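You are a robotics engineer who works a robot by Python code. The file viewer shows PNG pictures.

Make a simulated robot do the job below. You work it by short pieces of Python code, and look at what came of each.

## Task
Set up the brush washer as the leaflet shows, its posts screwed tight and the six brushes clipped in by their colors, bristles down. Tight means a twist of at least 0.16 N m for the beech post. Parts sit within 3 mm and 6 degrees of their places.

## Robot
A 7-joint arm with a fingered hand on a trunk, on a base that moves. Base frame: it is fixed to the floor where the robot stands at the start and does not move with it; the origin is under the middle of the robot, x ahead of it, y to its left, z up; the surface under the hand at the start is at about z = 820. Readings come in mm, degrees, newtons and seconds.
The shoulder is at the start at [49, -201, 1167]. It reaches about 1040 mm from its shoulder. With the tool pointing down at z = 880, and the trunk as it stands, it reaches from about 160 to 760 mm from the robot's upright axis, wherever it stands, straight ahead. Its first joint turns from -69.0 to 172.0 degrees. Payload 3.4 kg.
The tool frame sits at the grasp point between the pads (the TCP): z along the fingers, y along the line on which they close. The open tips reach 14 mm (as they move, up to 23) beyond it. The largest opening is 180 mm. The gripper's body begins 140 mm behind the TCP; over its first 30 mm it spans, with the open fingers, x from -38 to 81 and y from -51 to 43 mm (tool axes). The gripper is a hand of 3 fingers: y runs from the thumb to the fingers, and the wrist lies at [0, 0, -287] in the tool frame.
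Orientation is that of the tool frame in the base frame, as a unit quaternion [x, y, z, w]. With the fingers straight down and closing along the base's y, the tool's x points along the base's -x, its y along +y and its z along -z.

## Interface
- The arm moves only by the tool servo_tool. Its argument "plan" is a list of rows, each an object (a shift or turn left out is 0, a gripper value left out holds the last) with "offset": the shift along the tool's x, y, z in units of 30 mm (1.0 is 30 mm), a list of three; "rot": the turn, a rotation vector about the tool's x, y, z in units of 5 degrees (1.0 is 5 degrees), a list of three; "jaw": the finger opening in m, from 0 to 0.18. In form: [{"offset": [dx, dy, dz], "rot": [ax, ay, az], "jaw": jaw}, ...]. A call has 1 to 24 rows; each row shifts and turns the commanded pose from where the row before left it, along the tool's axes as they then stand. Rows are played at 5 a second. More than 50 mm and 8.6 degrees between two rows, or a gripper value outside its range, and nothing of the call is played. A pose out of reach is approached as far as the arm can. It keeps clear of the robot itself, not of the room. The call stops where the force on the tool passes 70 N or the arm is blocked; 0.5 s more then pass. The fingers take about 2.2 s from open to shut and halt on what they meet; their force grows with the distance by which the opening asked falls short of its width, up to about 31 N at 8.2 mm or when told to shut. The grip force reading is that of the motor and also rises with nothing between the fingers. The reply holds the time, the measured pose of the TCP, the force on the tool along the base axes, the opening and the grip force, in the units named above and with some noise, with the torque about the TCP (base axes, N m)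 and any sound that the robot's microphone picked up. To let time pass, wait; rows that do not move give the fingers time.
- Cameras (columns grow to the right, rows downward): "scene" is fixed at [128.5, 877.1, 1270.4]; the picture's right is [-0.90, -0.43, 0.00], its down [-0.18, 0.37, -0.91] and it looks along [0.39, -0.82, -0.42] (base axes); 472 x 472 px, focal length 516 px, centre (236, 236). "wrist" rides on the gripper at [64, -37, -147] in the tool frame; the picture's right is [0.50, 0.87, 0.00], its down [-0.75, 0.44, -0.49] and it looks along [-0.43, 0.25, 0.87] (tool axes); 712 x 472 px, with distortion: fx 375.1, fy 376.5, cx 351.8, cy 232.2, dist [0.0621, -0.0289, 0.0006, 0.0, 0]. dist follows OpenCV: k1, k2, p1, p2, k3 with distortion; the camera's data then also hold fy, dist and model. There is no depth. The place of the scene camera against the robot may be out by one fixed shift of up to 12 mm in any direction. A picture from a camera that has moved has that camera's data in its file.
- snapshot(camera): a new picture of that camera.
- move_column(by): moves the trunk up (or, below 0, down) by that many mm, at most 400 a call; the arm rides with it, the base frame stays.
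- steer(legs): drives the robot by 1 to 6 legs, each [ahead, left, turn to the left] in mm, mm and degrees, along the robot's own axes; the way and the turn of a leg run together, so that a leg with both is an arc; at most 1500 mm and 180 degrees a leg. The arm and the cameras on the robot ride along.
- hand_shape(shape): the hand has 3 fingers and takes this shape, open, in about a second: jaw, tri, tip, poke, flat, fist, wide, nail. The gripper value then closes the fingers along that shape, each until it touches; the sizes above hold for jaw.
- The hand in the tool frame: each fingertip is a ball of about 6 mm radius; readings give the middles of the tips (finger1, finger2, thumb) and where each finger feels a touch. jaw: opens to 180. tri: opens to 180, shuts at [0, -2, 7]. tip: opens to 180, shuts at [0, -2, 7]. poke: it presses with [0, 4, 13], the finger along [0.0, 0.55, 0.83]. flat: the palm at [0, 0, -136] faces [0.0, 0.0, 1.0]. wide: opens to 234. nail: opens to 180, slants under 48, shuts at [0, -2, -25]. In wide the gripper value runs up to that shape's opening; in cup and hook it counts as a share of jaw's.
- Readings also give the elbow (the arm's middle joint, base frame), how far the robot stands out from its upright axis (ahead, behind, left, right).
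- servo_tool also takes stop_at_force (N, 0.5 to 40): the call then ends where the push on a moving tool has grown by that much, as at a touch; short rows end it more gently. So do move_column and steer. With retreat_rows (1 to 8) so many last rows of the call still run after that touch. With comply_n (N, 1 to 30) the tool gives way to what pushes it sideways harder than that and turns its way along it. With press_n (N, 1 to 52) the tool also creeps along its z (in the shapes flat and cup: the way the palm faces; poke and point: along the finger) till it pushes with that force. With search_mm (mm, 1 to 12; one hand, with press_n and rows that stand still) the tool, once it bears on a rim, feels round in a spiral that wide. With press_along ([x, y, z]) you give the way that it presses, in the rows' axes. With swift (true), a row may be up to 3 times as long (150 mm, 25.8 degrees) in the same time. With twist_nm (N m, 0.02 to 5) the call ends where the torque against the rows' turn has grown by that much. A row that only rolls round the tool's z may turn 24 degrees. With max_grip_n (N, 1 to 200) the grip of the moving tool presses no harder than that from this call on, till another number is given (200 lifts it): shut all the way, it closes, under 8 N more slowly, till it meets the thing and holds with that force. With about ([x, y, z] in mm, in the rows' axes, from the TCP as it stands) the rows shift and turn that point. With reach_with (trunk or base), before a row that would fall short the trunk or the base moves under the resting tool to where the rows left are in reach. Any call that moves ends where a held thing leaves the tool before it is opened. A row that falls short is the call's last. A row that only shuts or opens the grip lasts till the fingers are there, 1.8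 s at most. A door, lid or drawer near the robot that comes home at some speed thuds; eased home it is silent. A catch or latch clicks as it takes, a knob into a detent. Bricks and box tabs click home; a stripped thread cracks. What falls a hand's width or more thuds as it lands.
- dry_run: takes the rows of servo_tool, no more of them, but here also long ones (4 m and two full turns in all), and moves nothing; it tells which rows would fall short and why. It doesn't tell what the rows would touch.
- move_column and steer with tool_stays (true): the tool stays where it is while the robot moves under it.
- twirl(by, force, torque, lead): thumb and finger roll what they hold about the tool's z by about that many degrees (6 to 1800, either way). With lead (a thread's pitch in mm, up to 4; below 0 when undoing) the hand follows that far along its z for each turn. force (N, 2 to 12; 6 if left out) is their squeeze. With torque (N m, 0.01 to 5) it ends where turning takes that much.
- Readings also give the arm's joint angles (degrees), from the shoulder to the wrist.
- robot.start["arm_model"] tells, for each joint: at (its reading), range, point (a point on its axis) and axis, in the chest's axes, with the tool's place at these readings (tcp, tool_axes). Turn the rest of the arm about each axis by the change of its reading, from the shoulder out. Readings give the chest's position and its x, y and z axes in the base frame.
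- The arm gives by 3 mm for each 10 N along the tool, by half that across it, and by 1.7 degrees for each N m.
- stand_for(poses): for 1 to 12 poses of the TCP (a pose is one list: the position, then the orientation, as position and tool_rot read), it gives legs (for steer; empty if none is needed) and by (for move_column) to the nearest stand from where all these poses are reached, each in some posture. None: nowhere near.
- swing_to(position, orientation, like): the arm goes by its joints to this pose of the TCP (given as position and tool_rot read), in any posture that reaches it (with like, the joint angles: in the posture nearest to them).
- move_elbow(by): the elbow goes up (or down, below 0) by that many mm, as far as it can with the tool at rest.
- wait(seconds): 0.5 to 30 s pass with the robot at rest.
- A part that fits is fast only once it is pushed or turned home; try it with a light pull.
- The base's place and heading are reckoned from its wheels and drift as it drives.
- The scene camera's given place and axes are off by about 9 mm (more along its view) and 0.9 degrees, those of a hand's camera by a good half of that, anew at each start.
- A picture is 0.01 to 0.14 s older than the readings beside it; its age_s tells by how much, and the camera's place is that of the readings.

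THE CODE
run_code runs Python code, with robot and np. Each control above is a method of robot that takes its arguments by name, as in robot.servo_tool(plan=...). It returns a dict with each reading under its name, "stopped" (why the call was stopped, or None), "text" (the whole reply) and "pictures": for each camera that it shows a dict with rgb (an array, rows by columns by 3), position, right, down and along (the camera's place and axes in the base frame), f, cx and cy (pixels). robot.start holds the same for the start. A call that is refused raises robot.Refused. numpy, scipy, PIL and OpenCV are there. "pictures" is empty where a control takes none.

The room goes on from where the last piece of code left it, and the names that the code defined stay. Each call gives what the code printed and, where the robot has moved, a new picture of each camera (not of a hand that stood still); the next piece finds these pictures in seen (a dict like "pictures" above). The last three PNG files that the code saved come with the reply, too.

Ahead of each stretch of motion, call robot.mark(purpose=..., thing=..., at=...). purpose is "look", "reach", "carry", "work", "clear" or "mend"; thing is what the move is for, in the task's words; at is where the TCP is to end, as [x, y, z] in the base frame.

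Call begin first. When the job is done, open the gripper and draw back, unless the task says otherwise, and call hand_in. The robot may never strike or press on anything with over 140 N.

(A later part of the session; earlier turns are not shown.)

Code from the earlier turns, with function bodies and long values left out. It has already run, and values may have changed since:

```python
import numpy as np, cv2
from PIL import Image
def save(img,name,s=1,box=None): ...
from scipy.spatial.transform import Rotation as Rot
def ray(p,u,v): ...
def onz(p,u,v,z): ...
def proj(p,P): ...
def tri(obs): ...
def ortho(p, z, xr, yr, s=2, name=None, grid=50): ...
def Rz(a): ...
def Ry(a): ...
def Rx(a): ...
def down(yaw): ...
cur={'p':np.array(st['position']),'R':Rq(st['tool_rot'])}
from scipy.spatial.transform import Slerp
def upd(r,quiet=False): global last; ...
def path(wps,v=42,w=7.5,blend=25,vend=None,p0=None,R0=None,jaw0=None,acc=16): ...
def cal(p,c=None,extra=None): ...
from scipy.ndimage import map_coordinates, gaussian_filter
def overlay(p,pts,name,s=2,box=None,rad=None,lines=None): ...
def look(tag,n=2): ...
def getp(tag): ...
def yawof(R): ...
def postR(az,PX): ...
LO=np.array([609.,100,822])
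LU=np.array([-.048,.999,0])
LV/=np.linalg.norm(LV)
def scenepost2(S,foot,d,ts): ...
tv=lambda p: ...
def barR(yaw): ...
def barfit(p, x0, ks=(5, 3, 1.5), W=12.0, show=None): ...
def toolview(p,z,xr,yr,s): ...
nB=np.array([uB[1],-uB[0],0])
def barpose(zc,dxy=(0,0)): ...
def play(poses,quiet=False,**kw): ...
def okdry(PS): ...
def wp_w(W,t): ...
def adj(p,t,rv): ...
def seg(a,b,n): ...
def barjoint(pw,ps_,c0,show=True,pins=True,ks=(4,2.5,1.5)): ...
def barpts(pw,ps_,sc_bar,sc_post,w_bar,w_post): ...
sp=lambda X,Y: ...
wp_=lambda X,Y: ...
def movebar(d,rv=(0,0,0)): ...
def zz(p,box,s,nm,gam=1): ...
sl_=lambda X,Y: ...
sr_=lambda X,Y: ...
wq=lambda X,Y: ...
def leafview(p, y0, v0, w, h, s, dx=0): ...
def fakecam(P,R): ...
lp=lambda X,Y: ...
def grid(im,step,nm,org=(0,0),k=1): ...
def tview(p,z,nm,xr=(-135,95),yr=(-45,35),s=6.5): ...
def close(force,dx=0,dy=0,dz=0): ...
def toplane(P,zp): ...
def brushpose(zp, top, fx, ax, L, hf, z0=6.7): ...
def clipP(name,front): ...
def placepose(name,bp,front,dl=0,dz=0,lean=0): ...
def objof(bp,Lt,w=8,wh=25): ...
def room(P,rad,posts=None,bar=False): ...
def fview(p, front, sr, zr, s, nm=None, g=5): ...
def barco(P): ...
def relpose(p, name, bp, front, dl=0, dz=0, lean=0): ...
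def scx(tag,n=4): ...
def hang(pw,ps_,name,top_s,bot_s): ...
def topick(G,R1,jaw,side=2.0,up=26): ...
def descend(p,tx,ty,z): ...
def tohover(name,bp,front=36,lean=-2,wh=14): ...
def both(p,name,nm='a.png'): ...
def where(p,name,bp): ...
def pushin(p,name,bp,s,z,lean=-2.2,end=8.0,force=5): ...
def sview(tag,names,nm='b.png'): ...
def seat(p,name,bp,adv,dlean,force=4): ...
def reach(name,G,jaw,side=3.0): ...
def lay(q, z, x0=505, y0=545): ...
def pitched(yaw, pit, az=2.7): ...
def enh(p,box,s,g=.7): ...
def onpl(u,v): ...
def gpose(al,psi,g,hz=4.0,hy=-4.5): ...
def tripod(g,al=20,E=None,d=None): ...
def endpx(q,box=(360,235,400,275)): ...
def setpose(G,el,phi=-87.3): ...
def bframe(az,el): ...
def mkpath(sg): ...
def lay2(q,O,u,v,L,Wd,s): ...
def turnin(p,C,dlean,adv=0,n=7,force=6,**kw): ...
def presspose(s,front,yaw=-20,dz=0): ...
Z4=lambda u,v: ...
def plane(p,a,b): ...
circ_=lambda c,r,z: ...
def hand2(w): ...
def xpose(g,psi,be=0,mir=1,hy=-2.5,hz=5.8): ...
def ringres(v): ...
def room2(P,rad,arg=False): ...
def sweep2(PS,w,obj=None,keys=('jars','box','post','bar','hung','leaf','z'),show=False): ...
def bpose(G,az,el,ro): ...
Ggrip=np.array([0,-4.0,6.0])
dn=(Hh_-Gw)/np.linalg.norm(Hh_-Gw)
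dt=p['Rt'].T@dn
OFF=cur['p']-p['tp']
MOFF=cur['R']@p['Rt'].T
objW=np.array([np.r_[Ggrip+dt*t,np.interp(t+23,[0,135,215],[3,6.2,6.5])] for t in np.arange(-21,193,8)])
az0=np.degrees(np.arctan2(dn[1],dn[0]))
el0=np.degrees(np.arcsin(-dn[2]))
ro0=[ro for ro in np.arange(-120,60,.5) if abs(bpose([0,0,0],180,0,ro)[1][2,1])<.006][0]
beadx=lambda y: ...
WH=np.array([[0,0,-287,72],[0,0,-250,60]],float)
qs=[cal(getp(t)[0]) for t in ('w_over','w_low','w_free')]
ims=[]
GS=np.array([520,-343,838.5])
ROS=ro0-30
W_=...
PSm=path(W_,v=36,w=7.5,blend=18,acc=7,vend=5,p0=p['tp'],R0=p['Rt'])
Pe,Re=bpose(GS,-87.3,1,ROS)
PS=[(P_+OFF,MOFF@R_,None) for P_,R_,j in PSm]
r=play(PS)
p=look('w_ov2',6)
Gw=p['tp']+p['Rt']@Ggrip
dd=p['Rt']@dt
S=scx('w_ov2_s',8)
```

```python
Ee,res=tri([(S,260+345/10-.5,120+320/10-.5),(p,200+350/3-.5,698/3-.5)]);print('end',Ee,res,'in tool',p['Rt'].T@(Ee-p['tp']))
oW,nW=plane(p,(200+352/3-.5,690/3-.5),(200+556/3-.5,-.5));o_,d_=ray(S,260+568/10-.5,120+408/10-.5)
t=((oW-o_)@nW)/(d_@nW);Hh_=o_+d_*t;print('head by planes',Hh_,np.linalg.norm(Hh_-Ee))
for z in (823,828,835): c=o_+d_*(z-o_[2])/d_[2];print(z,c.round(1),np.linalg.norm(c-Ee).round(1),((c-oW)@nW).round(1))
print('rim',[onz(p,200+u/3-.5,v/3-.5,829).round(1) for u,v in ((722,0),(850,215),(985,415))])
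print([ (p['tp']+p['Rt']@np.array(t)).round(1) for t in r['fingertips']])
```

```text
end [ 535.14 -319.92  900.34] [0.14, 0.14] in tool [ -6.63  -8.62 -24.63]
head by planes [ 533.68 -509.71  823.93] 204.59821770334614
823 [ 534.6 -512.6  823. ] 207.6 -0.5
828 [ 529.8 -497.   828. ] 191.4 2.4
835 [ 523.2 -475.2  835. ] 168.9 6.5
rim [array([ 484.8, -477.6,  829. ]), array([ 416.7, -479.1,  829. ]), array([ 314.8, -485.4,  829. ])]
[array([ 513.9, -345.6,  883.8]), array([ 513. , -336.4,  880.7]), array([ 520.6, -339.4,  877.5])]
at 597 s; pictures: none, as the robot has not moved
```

```python
Pc=cur['p'].copy();Rc_=cur['R'].copy()
ps=[(Pc+[0,dy,-dz],Rc_) for dz,dy in ((3,.5),(8,1.5),(14,2.5),(20,3.2),(26,3.8),(31,4),(35,4),(38,4),(40,4))]
sweep2(ps[-1:],2);sweep2([(ps[-1][0]+[0,0,2],Rc_)],24)
robot.mark(purpose='mend',thing='white brush',at=list(map(float,ps[-1][0])))
r=play(ps,stop_at_force=3);print(r.get('heard'))
p=look('w_low2',6);overlay(p,[],'a.png',s=3,box=(200,0,540,300))
S=scx('w_low2_s',6);overlay(S,[],'b.png',s=10,box=(260,120,380,210))
```

```text
{'jars': np.float64(99.8), 'box': np.float64(62.7), 'post': np.float64(109.0), 'bar': np.float64(57.1), 'hung': np.float64(66.6), 'leaf': np.float64(293.9), 'z': np.float64(830.2)}
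{'jars': np.float64(100.9), 'box': np.float64(60.5), 'post': np.float64(109.0), 'bar': np.float64(57.0), 'hung': np.float64(66.6), 'leaf': np.float64(294.3), 'z': np.float64(827.2)}
t 599.5 stop None p [517.7, -331.7, 845.5] F [0.4, 1.2, 0.6] T [0.0, 0.02, 0.02] open 0.0 gf 9.6 q [98.7, 58.2, -114.9, 90.7, 85.1, -105.1, -156.0]
   joints allow a turn about the tool's z of : [330.0, -10.0]
  err [-0.9  1.1 -1.9] [-0.36  0.13 -0.02] rows 9
None
at 599 s; pictures: scene, wrist, a.png, b.png
```

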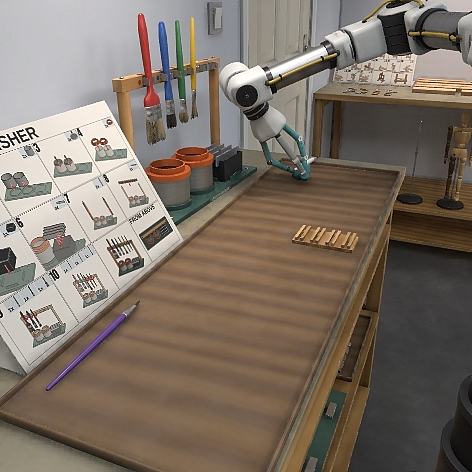

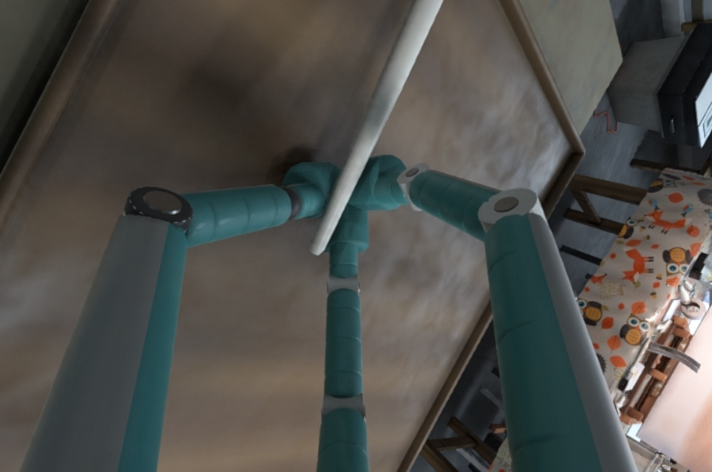

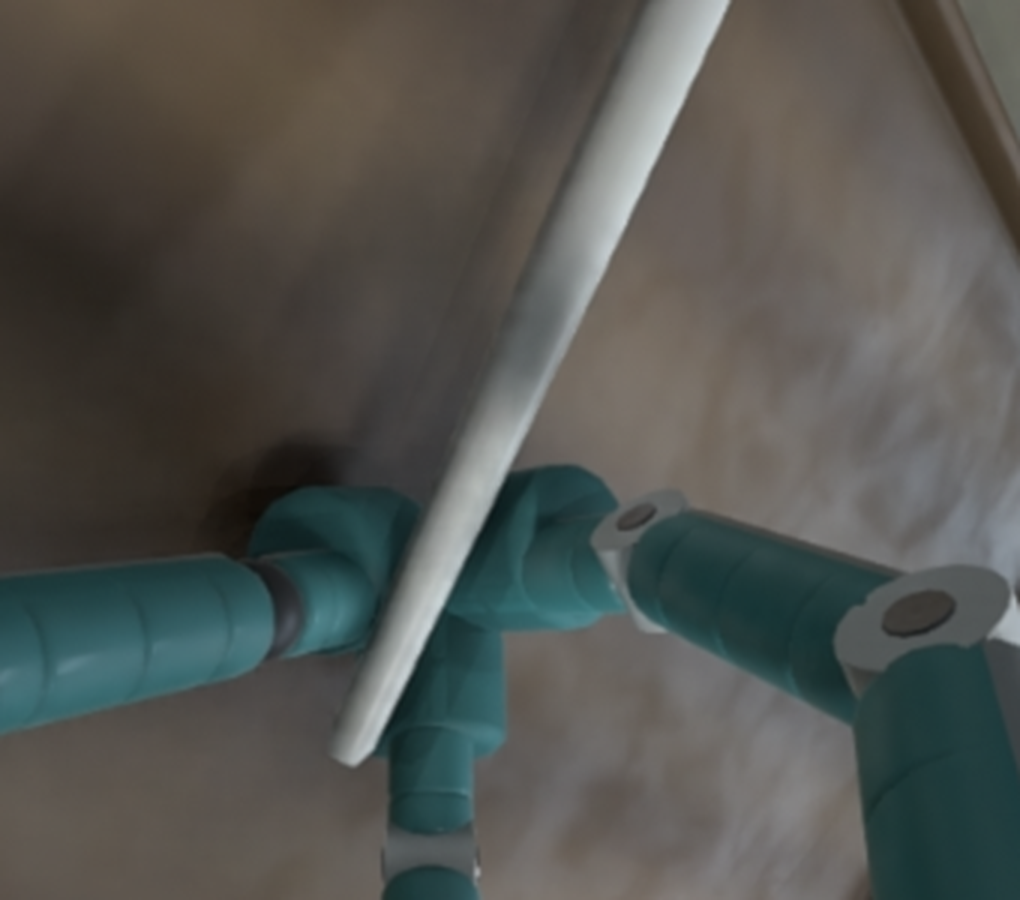

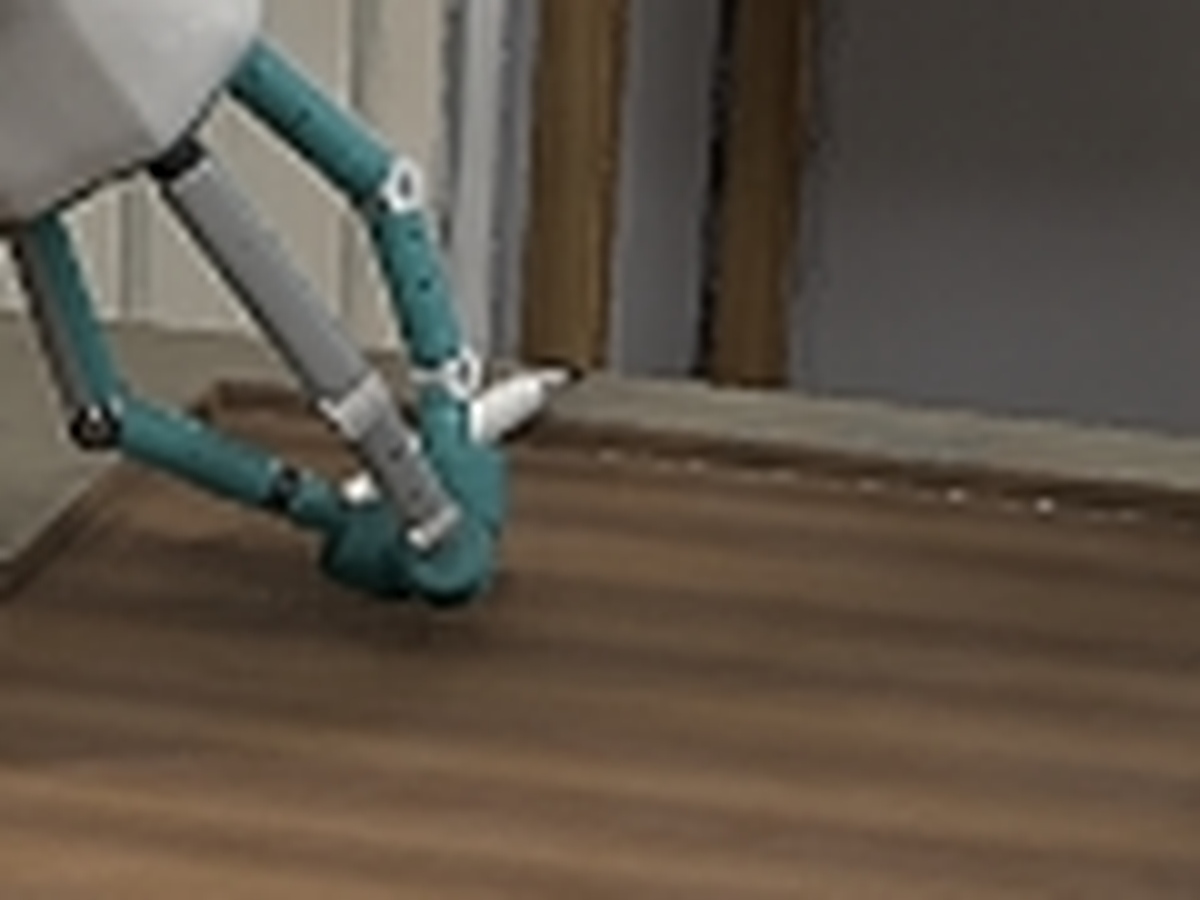

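```python
Pc=cur['p'].copy();Rc_=cur['R'].copy();ax_=np.array([-.02,1,0])
ps=[(Pc+[0,0,1.5],Rc_,12),(Pc+[0,0,3],Rc_,24),(Pc+ax_*3+[0,0,3.5],Rc_)]+[(Pc+ax_*k+[0,0,3.5+max(0,k-30)*.5],Rc_) for k in (8,14,20,26,32,38,44,48)]
robot.mark(purpose='mend',thing='white brush',at=list(map(float,ps[-1][0])))
r=play(ps,stop_at_force=4);print(r.get('heard'),r['fingertips'])
p=look('w_free2',6);overlay(p,[],'a.png',s=3,box=(200,0,540,300))
S=scx('w_free2_s',10);overlay(S,[],'b.png',s=10,box=(260,120,380,210))
```

```text
t 602.4 stop None p [518.8, -282.4, 858.6] F [0.3, 0.5, -0.4] T [-0.01, 0.02, -0.01] open 23.2 gf 0.0 q [100.2, 55.7, -114.2, 94.8, 88.7, -107.2, -149.9]
   joints allow a turn about the tool's z of : [320.0, -20.0]
  err [ 1.16  2.4  -1.3 ] [-0.15 -0.01  0.04] rows 11
None [[16.1, 8.5, 7.0], [-16.7, 8.8, 7.4], [-0.1, -19.4, 8.2]]
at 602 s; pictures: scene, wrist, a.png, b.png
```

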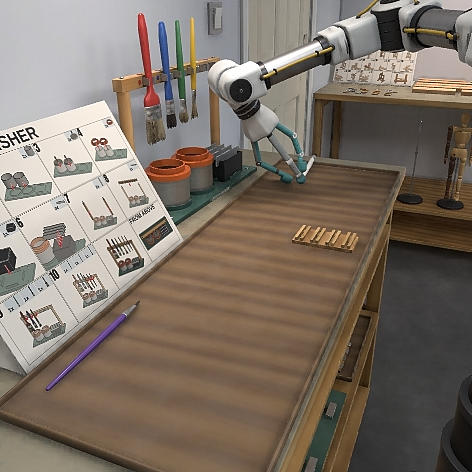

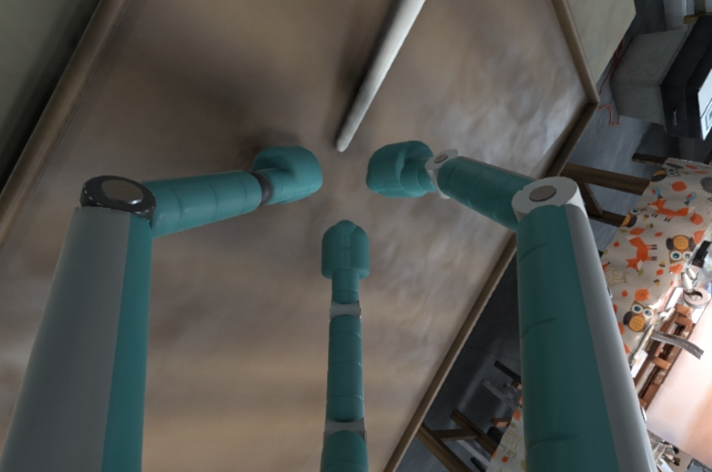

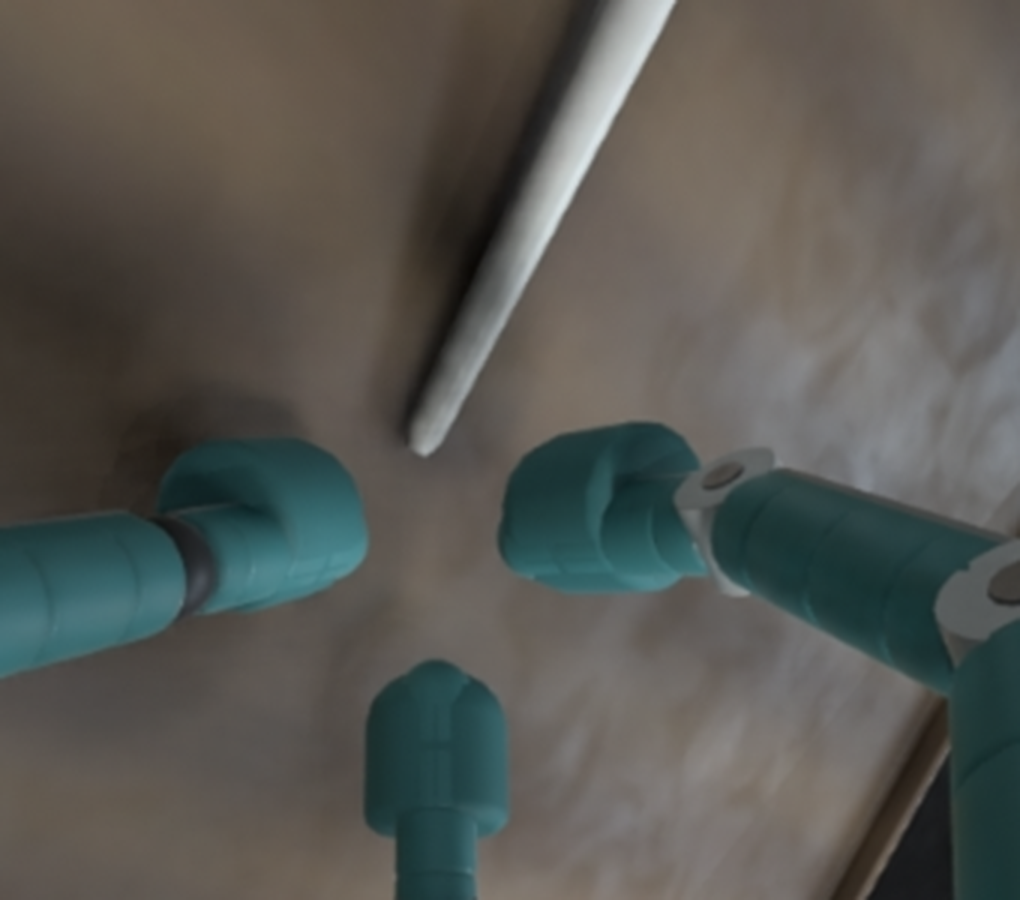

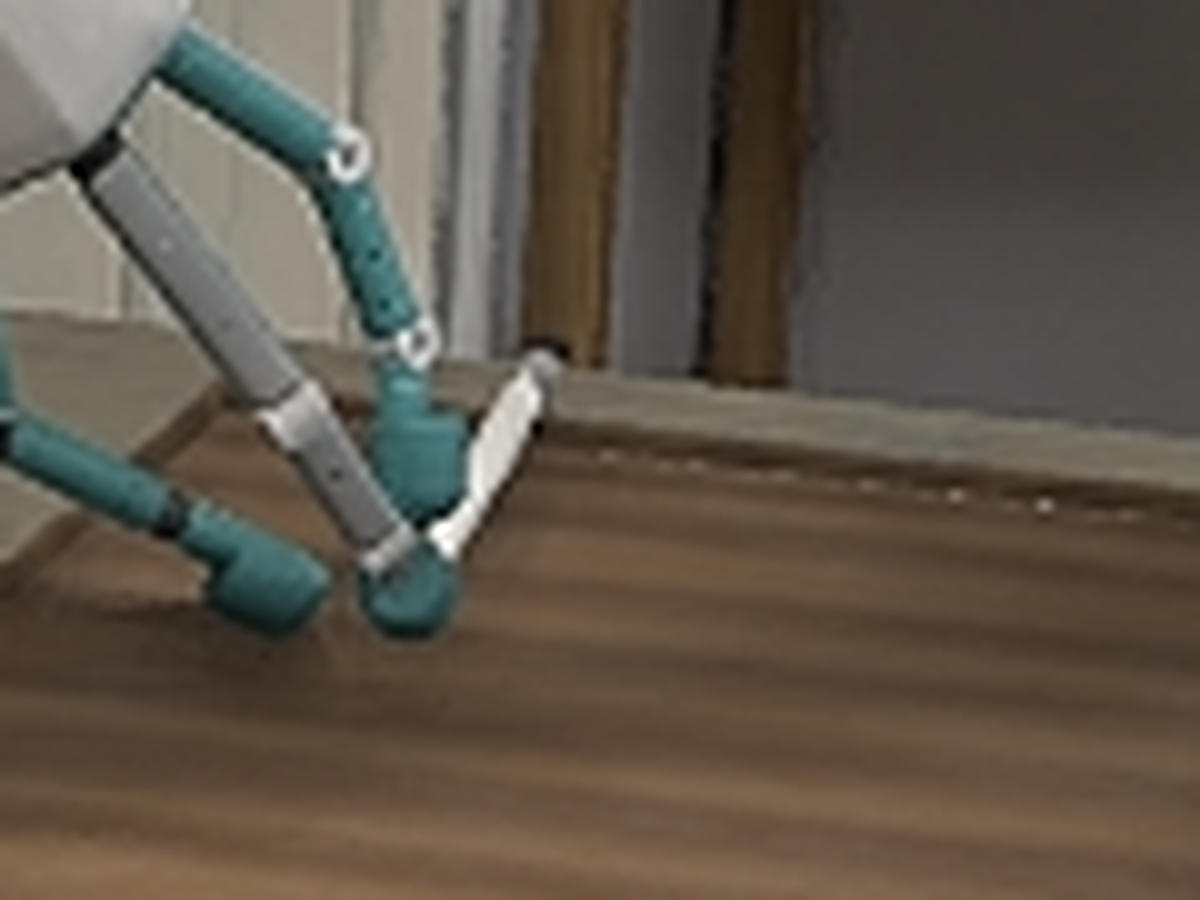

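```python
Ew=onz(p,200+424/3-.5,449/3-.5,828);Bw=onz(p,200+638/3-.5,-.5,834);Hs=onz(S,260+545/10-.5,120+350/10-.5,840);print(Ew,Bw,Hs)
hd=(Bw-Ew)*[1,1,0];hd/=np.linalg.norm(hd);azb=np.degrees(np.arctan2(hd[1],hd[0]));print(azb,'rim at k',(-476-Ew[1])/hd[1])
save(enh(S,(304,146,326,166),45,1.0),'b.png')
Gp=Ew+hd*85.5;Rh=down(azb+180);Ph=np.array([Gp[0],Gp[1],864.])-Rh@np.array([0,-4.3,0])
sl=Slerp([0,1],Rot.from_matrix([cur['R'],Rh]))
wps=[(cur['p']*.8+Ph*.2+[0,0,16],sl(.2).as_matrix()),(cur['p']*.15+Ph*.85+[0,0,12],sl(.88).as_matrix()),(Ph,Rh)]
PS=path(wps,v=36,w=7.5,blend=20,acc=10,vend=6);print(len(PS));sweep2(PS,24,WH);assert okdry(PS)
robot.mark(purpose='mend',thing='white brush',at=[float(Ph[0]),float(Ph[1]),840.])
r=play(PS)
p=look('w_hov3',6);tview(p,p['tp'][2]-833,'a.png');print(p['tp'],yawof(p['Rt']),p['Rt'][:,2],r['fingertips'])
```

```text
[ 512.44 -307.85  828.  ] [ 524.61 -384.35  834.  ] [ 541.56 -510.19  840.  ]
-80.96197769705705 rim at k 170.2686010954509
8
{'jars': np.float64(95.4), 'box': np.float64(64.0), 'post': np.float64(122.8), 'bar': np.float64(37.0), 'hung': np.float64(38.7), 'leaf': np.float64(241.5), 'z': np.float64(842.9)}
would fall short: row 8 (row 8: joint 7 at its end (1 is at the shoulder); short by 6.0 mm and 1.0 degrees; another posture of the arm reaches the last pose; with reach_with the robot looks for a place from which the rows are in reach)
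fingertips at the last pose, as now bent (base frame): [[516.0, -410.0, 856.0], [511.0, -378.0, 856.0], [542.0, -390.0, 855.0]]
Traceback (most recent call last):
  File "code265", line 7, in <module>
    PS=path(wps,v=36,w=7.5,blend=20,acc=10,vend=6);print(len(PS));sweep2(PS,24,WH);assert okdry(PS)
                                                                                          ~~~~~^^^^
AssertionError
at 602 s; pictures: scene, wrist, b.png
```

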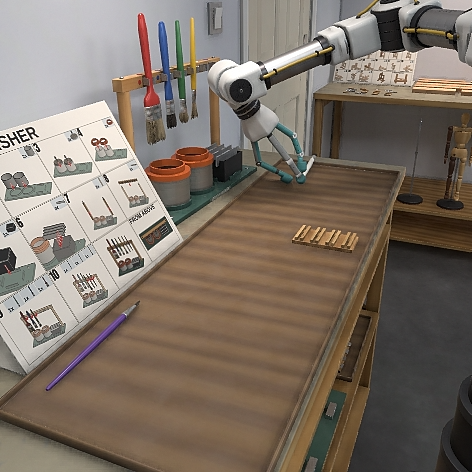

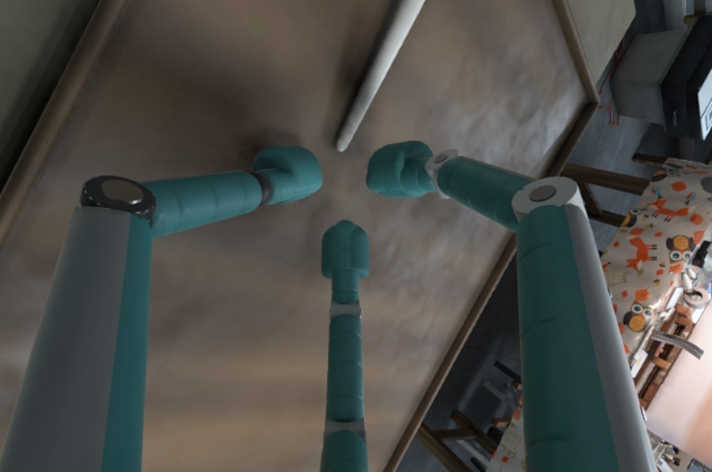

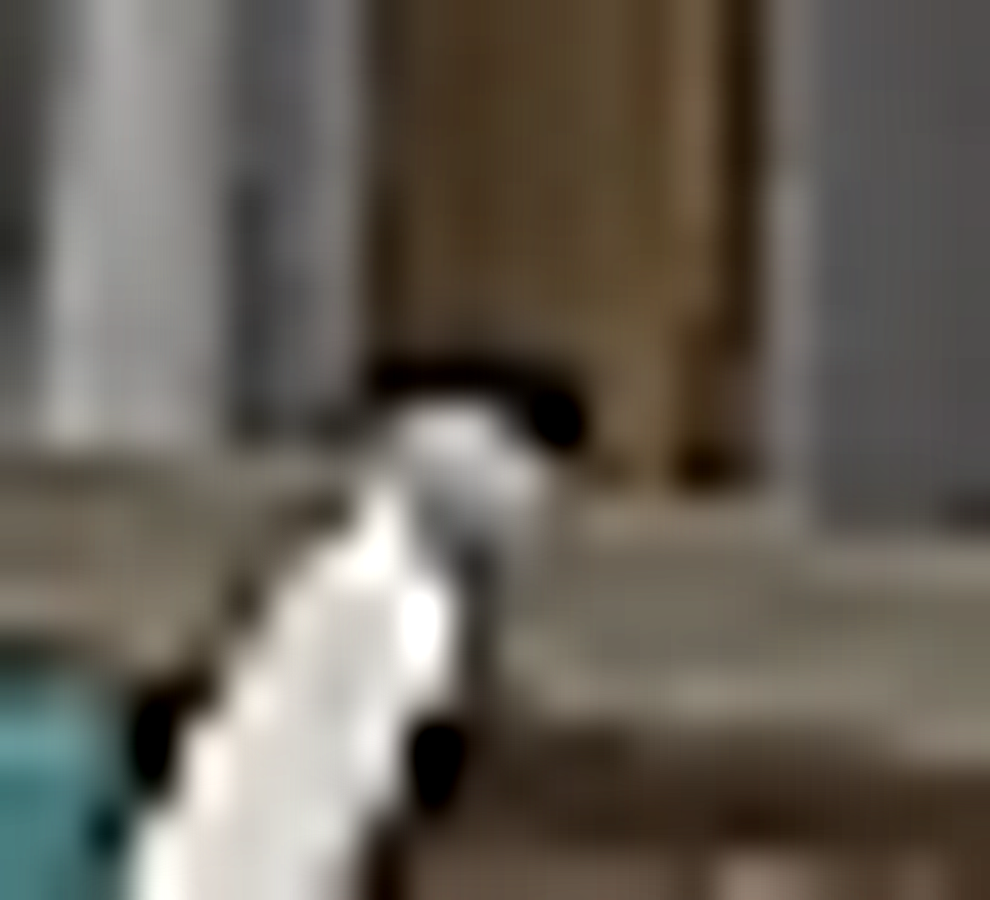

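```python
def regrip(yaw,pit,rol,z):
    R=down(yaw)@Ry(pit)@Rx(rol);return np.array([Gp[0],Gp[1],833.2])-R@np.array([0,-4.3,z]),R
print(regrip(99,3.5,0,7)[1].round(3),regrip(99,0,4,7)[1].round(3))
for yaw,pit,rol in ((99,3.5,0),(97.5,3.5,0),(97.5,3.5,4),(97.5,3.5,-4),(96,3.5,0),(95,3.5,0)):
    Ph,Rh=regrip(yaw,pit,rol,31);Pg,_=regrip(yaw,pit,rol,6)
    sl=Slerp([0,1],Rot.from_matrix([cur['R'],Rh]))
    wps=[(cur['p']*.8+Ph*.2+[0,0,16],sl(.2).as_matrix()),(cur['p']*.15+Ph*.85+[0,0,12],sl(.88).as_matrix()),(Ph,Rh)]
    PS=path(wps,v=36,w=7.5,blend=20,acc=10,vend=6)
    print(yaw,pit,rol,[okdry(PS+[(Pg,Rh,None),(Pg,Rz(k)@Rh,None)]) for k in (0,2)])
```

```text
[[ 0.16 -0.99  0.01]
 [-0.99 -0.16 -0.06]
 [ 0.06  0.   -1.  ]] [[ 0.16 -0.98  0.07]
 [-0.99 -0.16  0.01]
 [ 0.   -0.07 -1.  ]]
99 3.5 0 [True, True]
97.5 3.5 0 [True, True]
97.5 3.5 4 [True, True]
97.5 3.5 -4 [True, True]
96 3.5 0 [True, True]
95 3.5 0 [True, True]
at 602 s; pictures: scene, wrist
```

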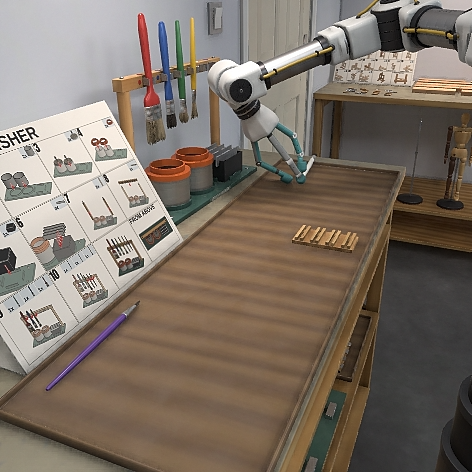

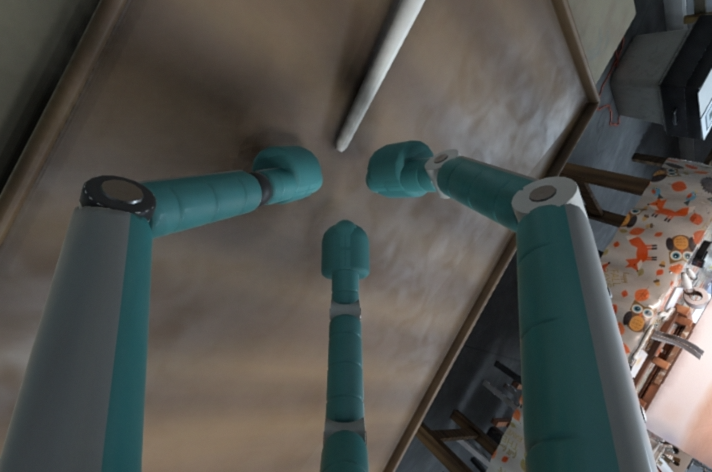

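```python
Ph,Rh=regrip(99,3.5,0,31);sl=Slerp([0,1],Rot.from_matrix([cur['R'],Rh]))
wps=[(cur['p']*.8+Ph*.2+[0,0,16],sl(.2).as_matrix()),(cur['p']*.15+Ph*.85+[0,0,12],sl(.88).as_matrix()),(Ph,Rh)]
PS=path(wps,v=36,w=7.5,blend=20,acc=10,vend=6);assert okdry(PS)
robot.mark(purpose='mend',thing='white brush',at=[float(Ph[0]),float(Ph[1]),839.])
r=play(PS)
p=look('w_hov3',6);zt=(p['Rt'].T@(np.array([Gp[0],Gp[1],833.2])-p['tp']));print(zt);tview(p,zt[2],'a.png');print(p['tp'],r['fingertips'])
```

```text
t 604.6 stop None p [521.3, -390.9, 863.7] F [-0.2, 0.3, 0.5] T [-0.04, -0.01, 0.0] open 23.2 gf 0.1 q [102.7, 83.7, -105.7, 100.1, 85.6, -83.5, -170.1]
   joints allow a turn about the tool's z of : [340.0, 0.0]
  err [-0.03  0.19 -0.44] [-0.18  0.19  0.25] rows 8
[-0.32 -4.05 30.8 ]
[ 521.72 -391.29  863.98] [[16.1, 8.5, 7.0], [-16.7, 8.8, 7.4], [-0.1, -19.4, 8.2]]
at 605 s; pictures: scene, wrist, a.png
```

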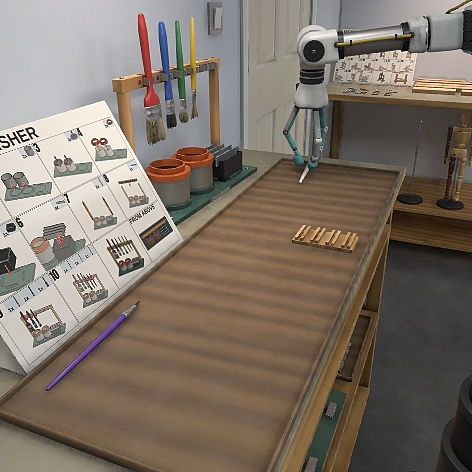

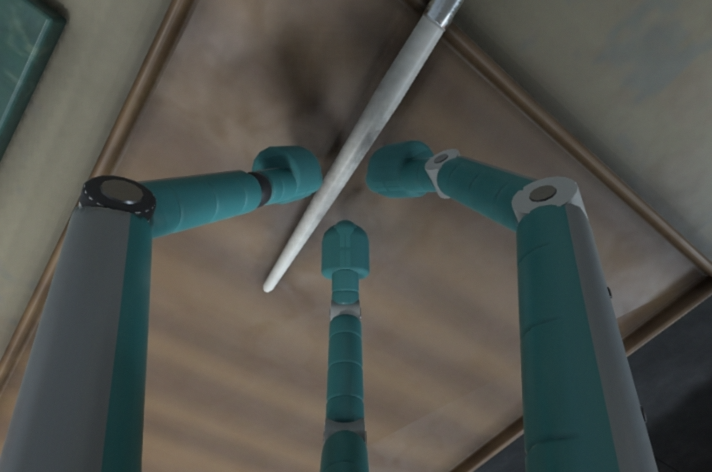

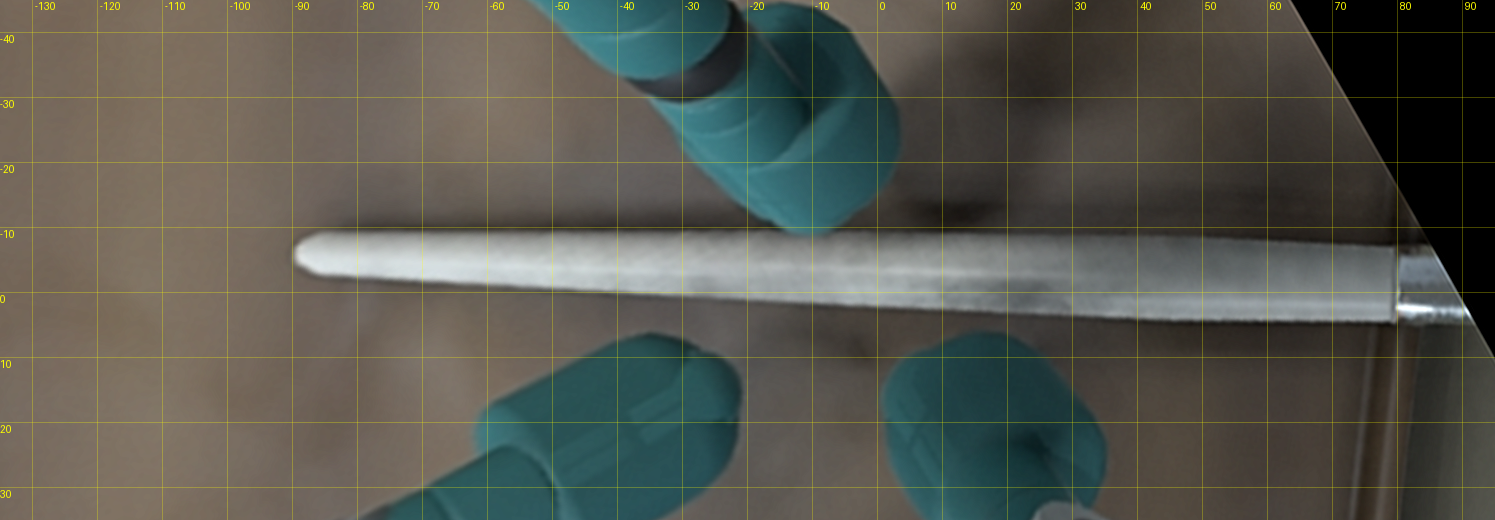

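```python
q2=cal(getp('w_free2')[0])
def tpx(p,x,y,z): return proj(p,p['tp']+p['Rt']@np.array([x,y,z]))
Et,res=tri([(q2,200+423/3-.5,452/3-.5),(p,*tpx(p,-89.3,-5.8,zt[2]))]);print('end',Et,res,p['Rt'].T@(Et-p['tp']))
oA,nA=plane(q2,(200+425/3-.5,445/3-.5),(200+638/3-.5,-.5))
for x,y in ((-60,-5.3),(-30,-4.6),(-10,-4.0)):
    o_,d_=ray(p,*tpx(p,x,y,zt[2]));c=o_+d_*((oA-o_)@nA)/(d_@nA);print(c.round(1),(p['Rt'].T@(c-p['tp'])).round(1))
def width(q,z,x0,x1,yc):
    s=10;v=np.array(toolview(q,z,(x0,x1),(yc-12,yc+12),s)).astype(float);g=(v[...,2]*1.0-v[...,0]*.5).mean(1);g=gaussian_filter(g,2);dg=np.diff(g);i,j=dg.argmax(),dg.argmin()
    f=lambda k:k+.5*(dg[k-1]-dg[k+1])/(dg[k-1]-2*dg[k]+dg[k+1]);return (f(j)-f(i))/s
qh=cal(getp('w_hov2')[0]);qg=cal(getp('w_gr2')[0])
for k in (110,125,140,155):
    print(k,'now',round(width(p,zt[2],79.7-166.6+k-5,79.7-166.6+k+5,-2),2),'hover on tray',round(width(qh,qh['tp'][2]-831.5,81.3-166.6+k-5,81.3-166.6+k+5,-5),2),'gripped',round(width(qg,7.5,80.2-166.6+k-5,80.2-166.6+k+5,-5),2))
```

```text
end [ 514.26 -306.7   830.81] [0.09, 0.09] [-86.63  -6.35  27.67]
[ 518.1 -334.6  831.8] [-58.4  -5.7  28.5]
[ 522.1 -363.8  833.4] [-29.   -4.9  28.8]
[ 524.6 -383.2  834.1] [-9.4 -4.2 29.3]
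110 now 12.05 hover on tray 11.97 gripped 12.17
125 now 12.62 hover on tray 12.53 gripped 12.63
140 now 12.61 hover on tray 12.34 gripped 12.49
155 now 11.95 hover on tray 11.6 gripped 11.79
at 605 s; pictures: none, as the robot has not moved
```

```python
R1_=cur['R']@Rz(1.6);T=cur['p']+p['Rt']@np.array([0,1.3,29.4-7.0]);P0=cur['p'].copy();zz_=p['Rt'][:,2]
ps=[(T-zz_*k,R1_) for k in (18,12.5,7.5,4,1.5,0)]
r=play(ps,stop_at_force=3)
p=look('w_dn3',6);Rod=Et+(np.array([524.6,-383.2,834.1])-Et)*(86.6/77.3);print('axis in tool',p['Rt'].T@(Rod-p['tp']),'end',p['Rt'].T@(Et-p['tp']));tview(p,7,'a.png')
```

```text
t 606.2 stop None p [522.0, -392.5, 840.9] F [-0.5, -0.4, -1.3] T [0.01, 0.04, 0.01] open 23.2 gf 0.0 q [100.3, 83.5, -106.5, 99.5, 85.1, -80.2, -168.7]
   joints allow a turn about the tool's z of : [340.0, 0.0]
  err [ 1.8   0.22 -0.89] [-0.07 -0.16  0.23] rows 6
axis in tool [-0.11 -3.35  7.58] end [-86.65  -3.32   5.9 ]
at 606 s; pictures: scene, wrist, a.png
```

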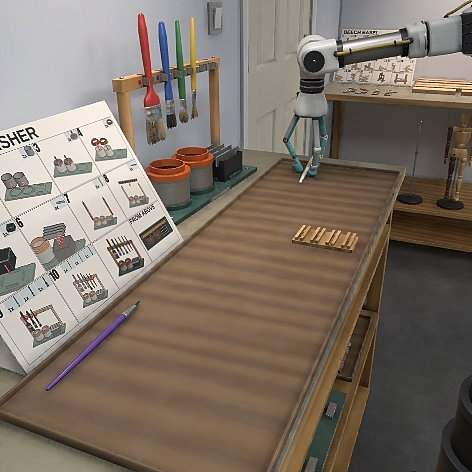

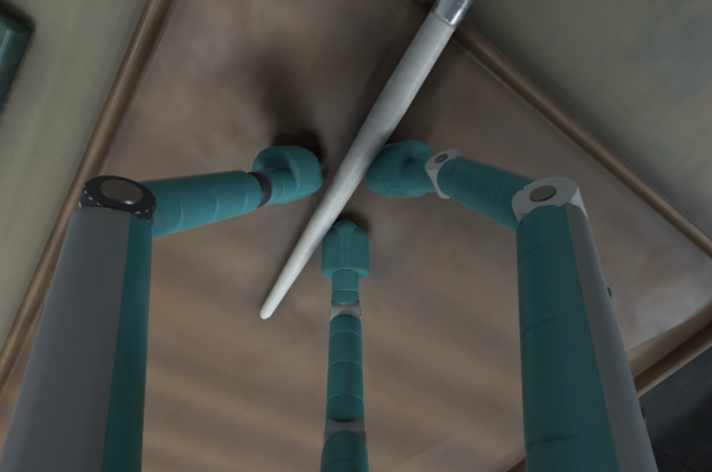

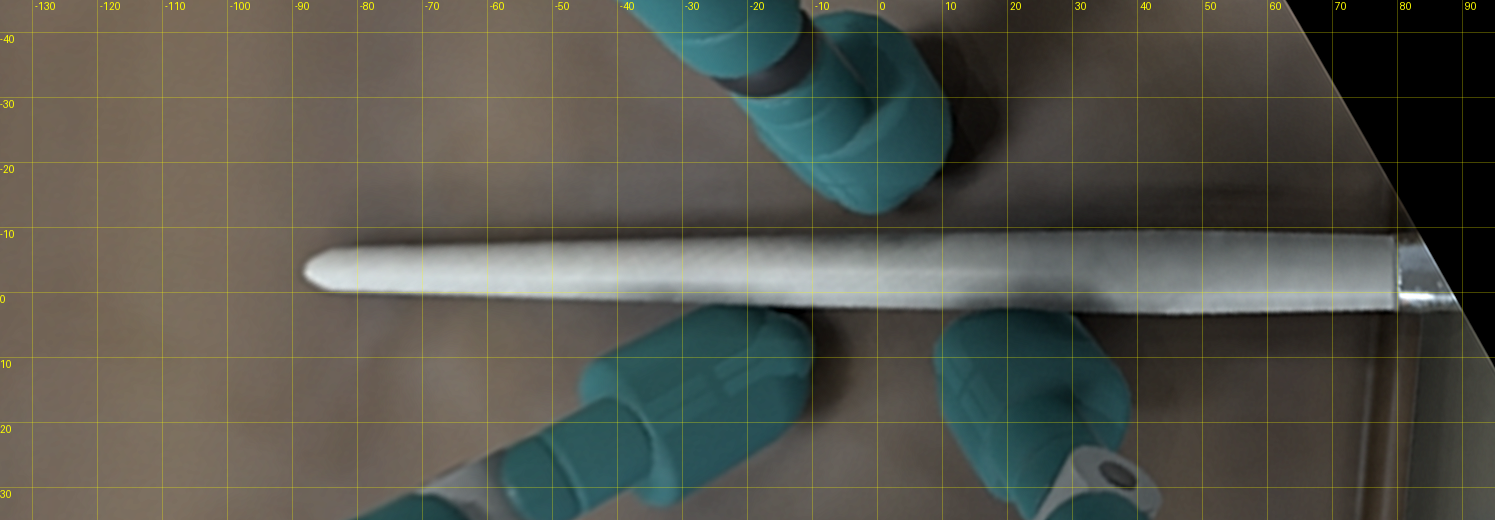

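```python
r=close(17,-1.0,-.15,-.6);print(r['touch'],r['opening'],r['force'],r['gripper_force'])
pa=look('w_gr3',4)
Pc=cur['p'].copy();r=play([(Pc+[0,0,dz],cur['R']) for dz in (4,11,19,25)]);print(r['fingertips'])
pb=look('w_up3',4)
r=upd(robot.wait(seconds=2));print(r['fingertips'])
p=look('w_up4',4)
save(np.vstack([tview(x,7,None,yr=(-30,20)) for x in (pa,pb,p)]),'a.png')
```

```text
t 607.7 stop None p [520.4, -392.9, 839.3] F [0.0, 0.6, 1.0] T [0.01, 0.0, 0.0] open 11.4 gf 16.5 q [100.1, 83.7, -106.5, 99.6, 85.0, -80.0, -168.7]
   mean force : [-0.05, 0.18, 1.29]
   touch : [[0.4, 2.9, 6.1], [-3.9, 3.2, 6.0], [-0.5, -9.1, 6.7]]
   joints allow a turn about the tool's z of : [340.0, 0.0]
  err [ 1.2  -0.03 -1.89] [-0.07 -0.16  0.23] rows 4
  tips [[3.0, 5.8, 5.6], [-6.2, 4.8, 4.6], [-0.1, -12.9, 7.2]]
[[0.4, 2.9, 6.1], [-3.9, 3.2, 6.0], [-0.5, -9.1, 6.7]] 11.4 [0.0, 0.6, 1.0] 16.5
t 608.9 stop None p [520.0, -392.2, 864.2] F [0.3, -0.1, 0.4] T [0.04, 0.0, 0.02] open 11.8 gf 17.0 q [101.6, 84.3, -104.4, 100.2, 85.6, -83.5, -169.0]
   touch : [[0.4, 2.6, 6.9], [-3.5, 3.4, 5.7], [0.3, -9.2, 6.0]]
   joints allow a turn about the tool's z of : [340.0, 0.0]
  err [ 0.8   0.67 -1.99] [ 0.02 -0.23  0.31] rows 4
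[[2.9, 5.5, 6.9], [-6.5, 4.2, 5.2], [-0.4, -11.9, 6.0]]
t 610.9 stop None p [519.6, -391.9, 864.5] F [-0.5, 0.7, 0.1] T [-0.01, 0.01, 0.01] open 11.8 gf 16.6 q [101.7, 84.3, -104.4, 100.3, 85.6, -83.6, -168.9]
   mean force : [-0.16, -0.19, -0.17]
   touch : [[0.9, 1.2, 5.7], [-3.6, 1.0, 5.4], [-0.2, -9.6, 5.6]]
[[2.3, 4.3, 5.9], [-4.6, 3.1, 6.0], [0.3, -13.9, 6.2]]
at 611 s; pictures: scene, wrist, a.png
```

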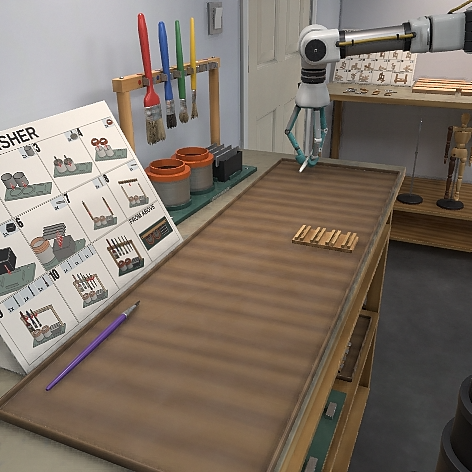

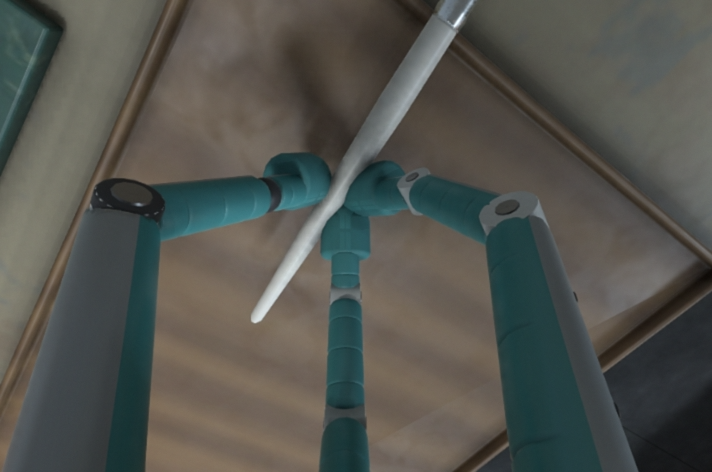

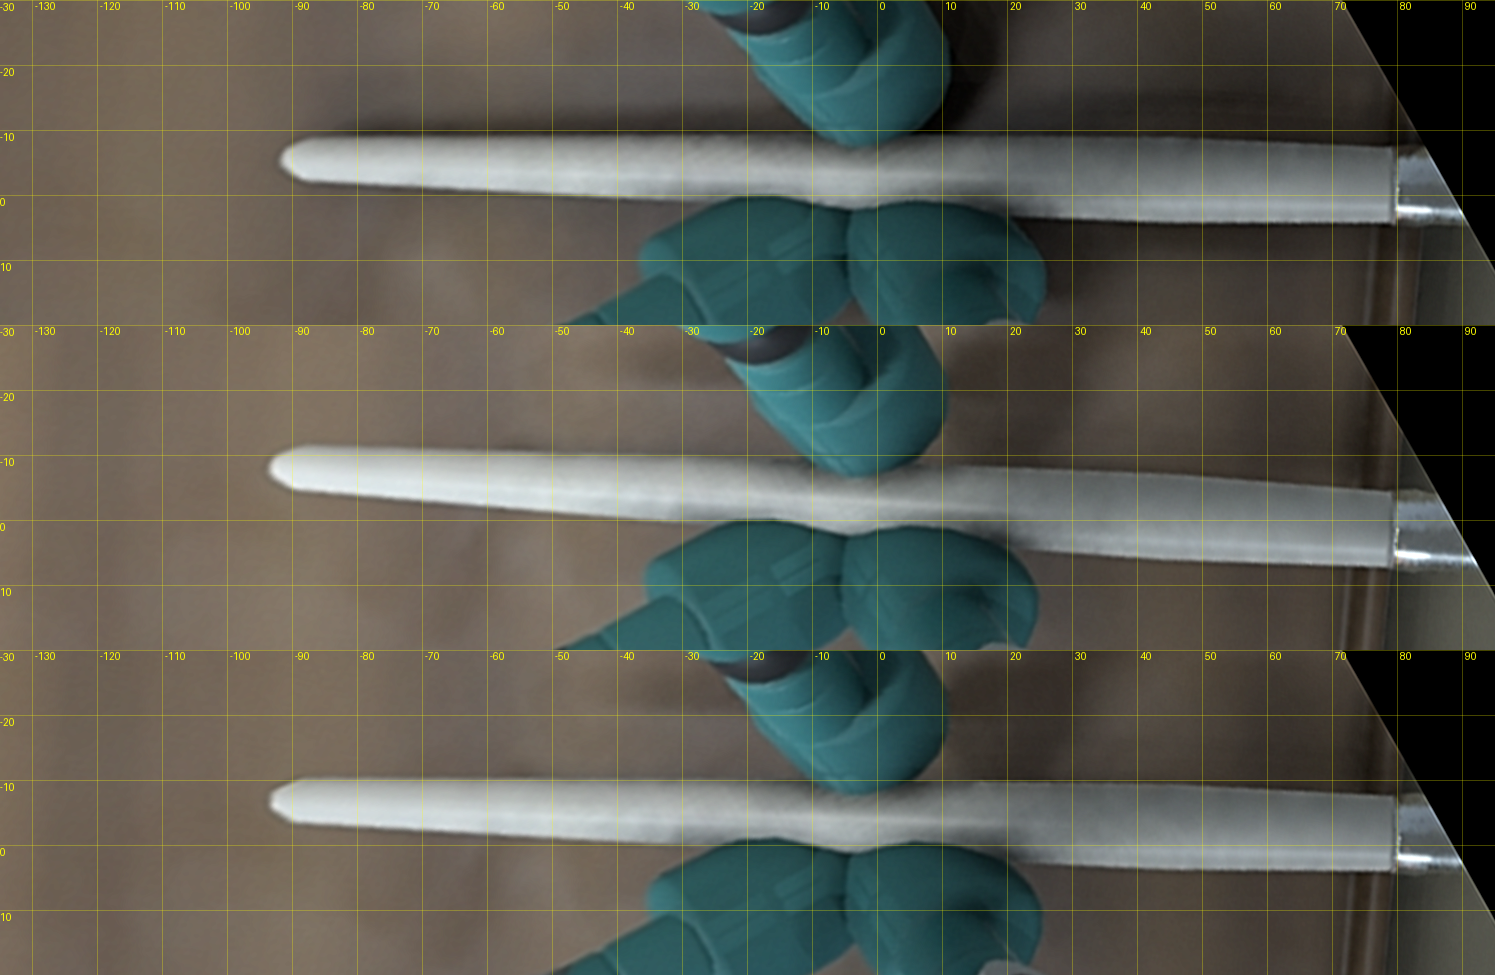

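```python
bp=brushpose(7,np.array([-93.6,-6.8]),79.5,np.array([79.3,-1.7]),166.6,3,z0=5.9)
Ph,Rh=placepose('white',bp,35,lean=-2.0);R0=cur['R'].copy();sl=Slerp([0,1],Rot.from_matrix([R0,Rh]))
wps=[(cur['p']+[4,4,30],sl(.04).as_matrix()),(np.array([590,-335,1020.]),sl(.5).as_matrix()),(Ph-nB*45+[0,-8,-12],sl(.92).as_matrix()),(Ph-nB*12,Rh),(Ph,Rh)]
PS=path(wps,v=40,w=7,blend=24,acc=9,vend=5);print(len(PS));sweep2(PS[1:-1],12,np.vstack([objof(bp,216,wh=8),WH]));assert okdry(PS)
robot.mark(purpose='carry',thing='white brush',at=list(map(float,Ph)))
r=play(PS);print(r['fingertips'],r.get('touch'))
p=look('w_h3',4);both(p,'white');where(p,'white',bp)
S=scx('w_h3_s',8);d=p['Rt']@bp['d'];T=p['tp']+p['Rt']@bp['top'];overlay(S,[],'b.png',s=8,box=(130,5,260,160),lines=[[T,T+d*215]])
```

```text
pinch y -4.3, 86.9 below the end; yaw 2.5 pitch 4.0
22
{'jars': np.float64(88.0), 'box': np.float64(65.7), 'post': np.float64(71.7), 'bar': np.float64(7.8), 'hung': np.float64(23.3), 'leaf': np.float64(339.9), 'z': np.float64(868.3)}
t 616.6 stop None p [724.0, -255.6, 1119.6] F [0.8, 0.8, -0.9] T [0.0, -0.03, 0.03] open 11.8 gf 16.5 q [133.0, 89.5, -147.7, 110.4, -36.1, -29.0, 31.1]
   touch : [[1.5, -0.3, 6.4], [-3.5, 0.9, 5.3], [0.2, -11.0, 5.8]]
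   joints allow a turn about the tool's z of : [140.0, -200.0]
  err [ 1.97  2.88 -0.92] [-0.03  0.07  0.4 ] rows 22
[[1.6, 2.7, 6.0], [-6.1, 3.0, 4.7], [0.3, -13.9, 6.2]] [[1.5, -0.3, 6.4], [-3.5, 0.9, 5.3], [0.2, -11.0, 5.8]]
clip point [-97.45  33.82  -1.23] lean fwd 1.9 side -0.0
at 617 s; pictures: scene, wrist, a.png, b.png
```

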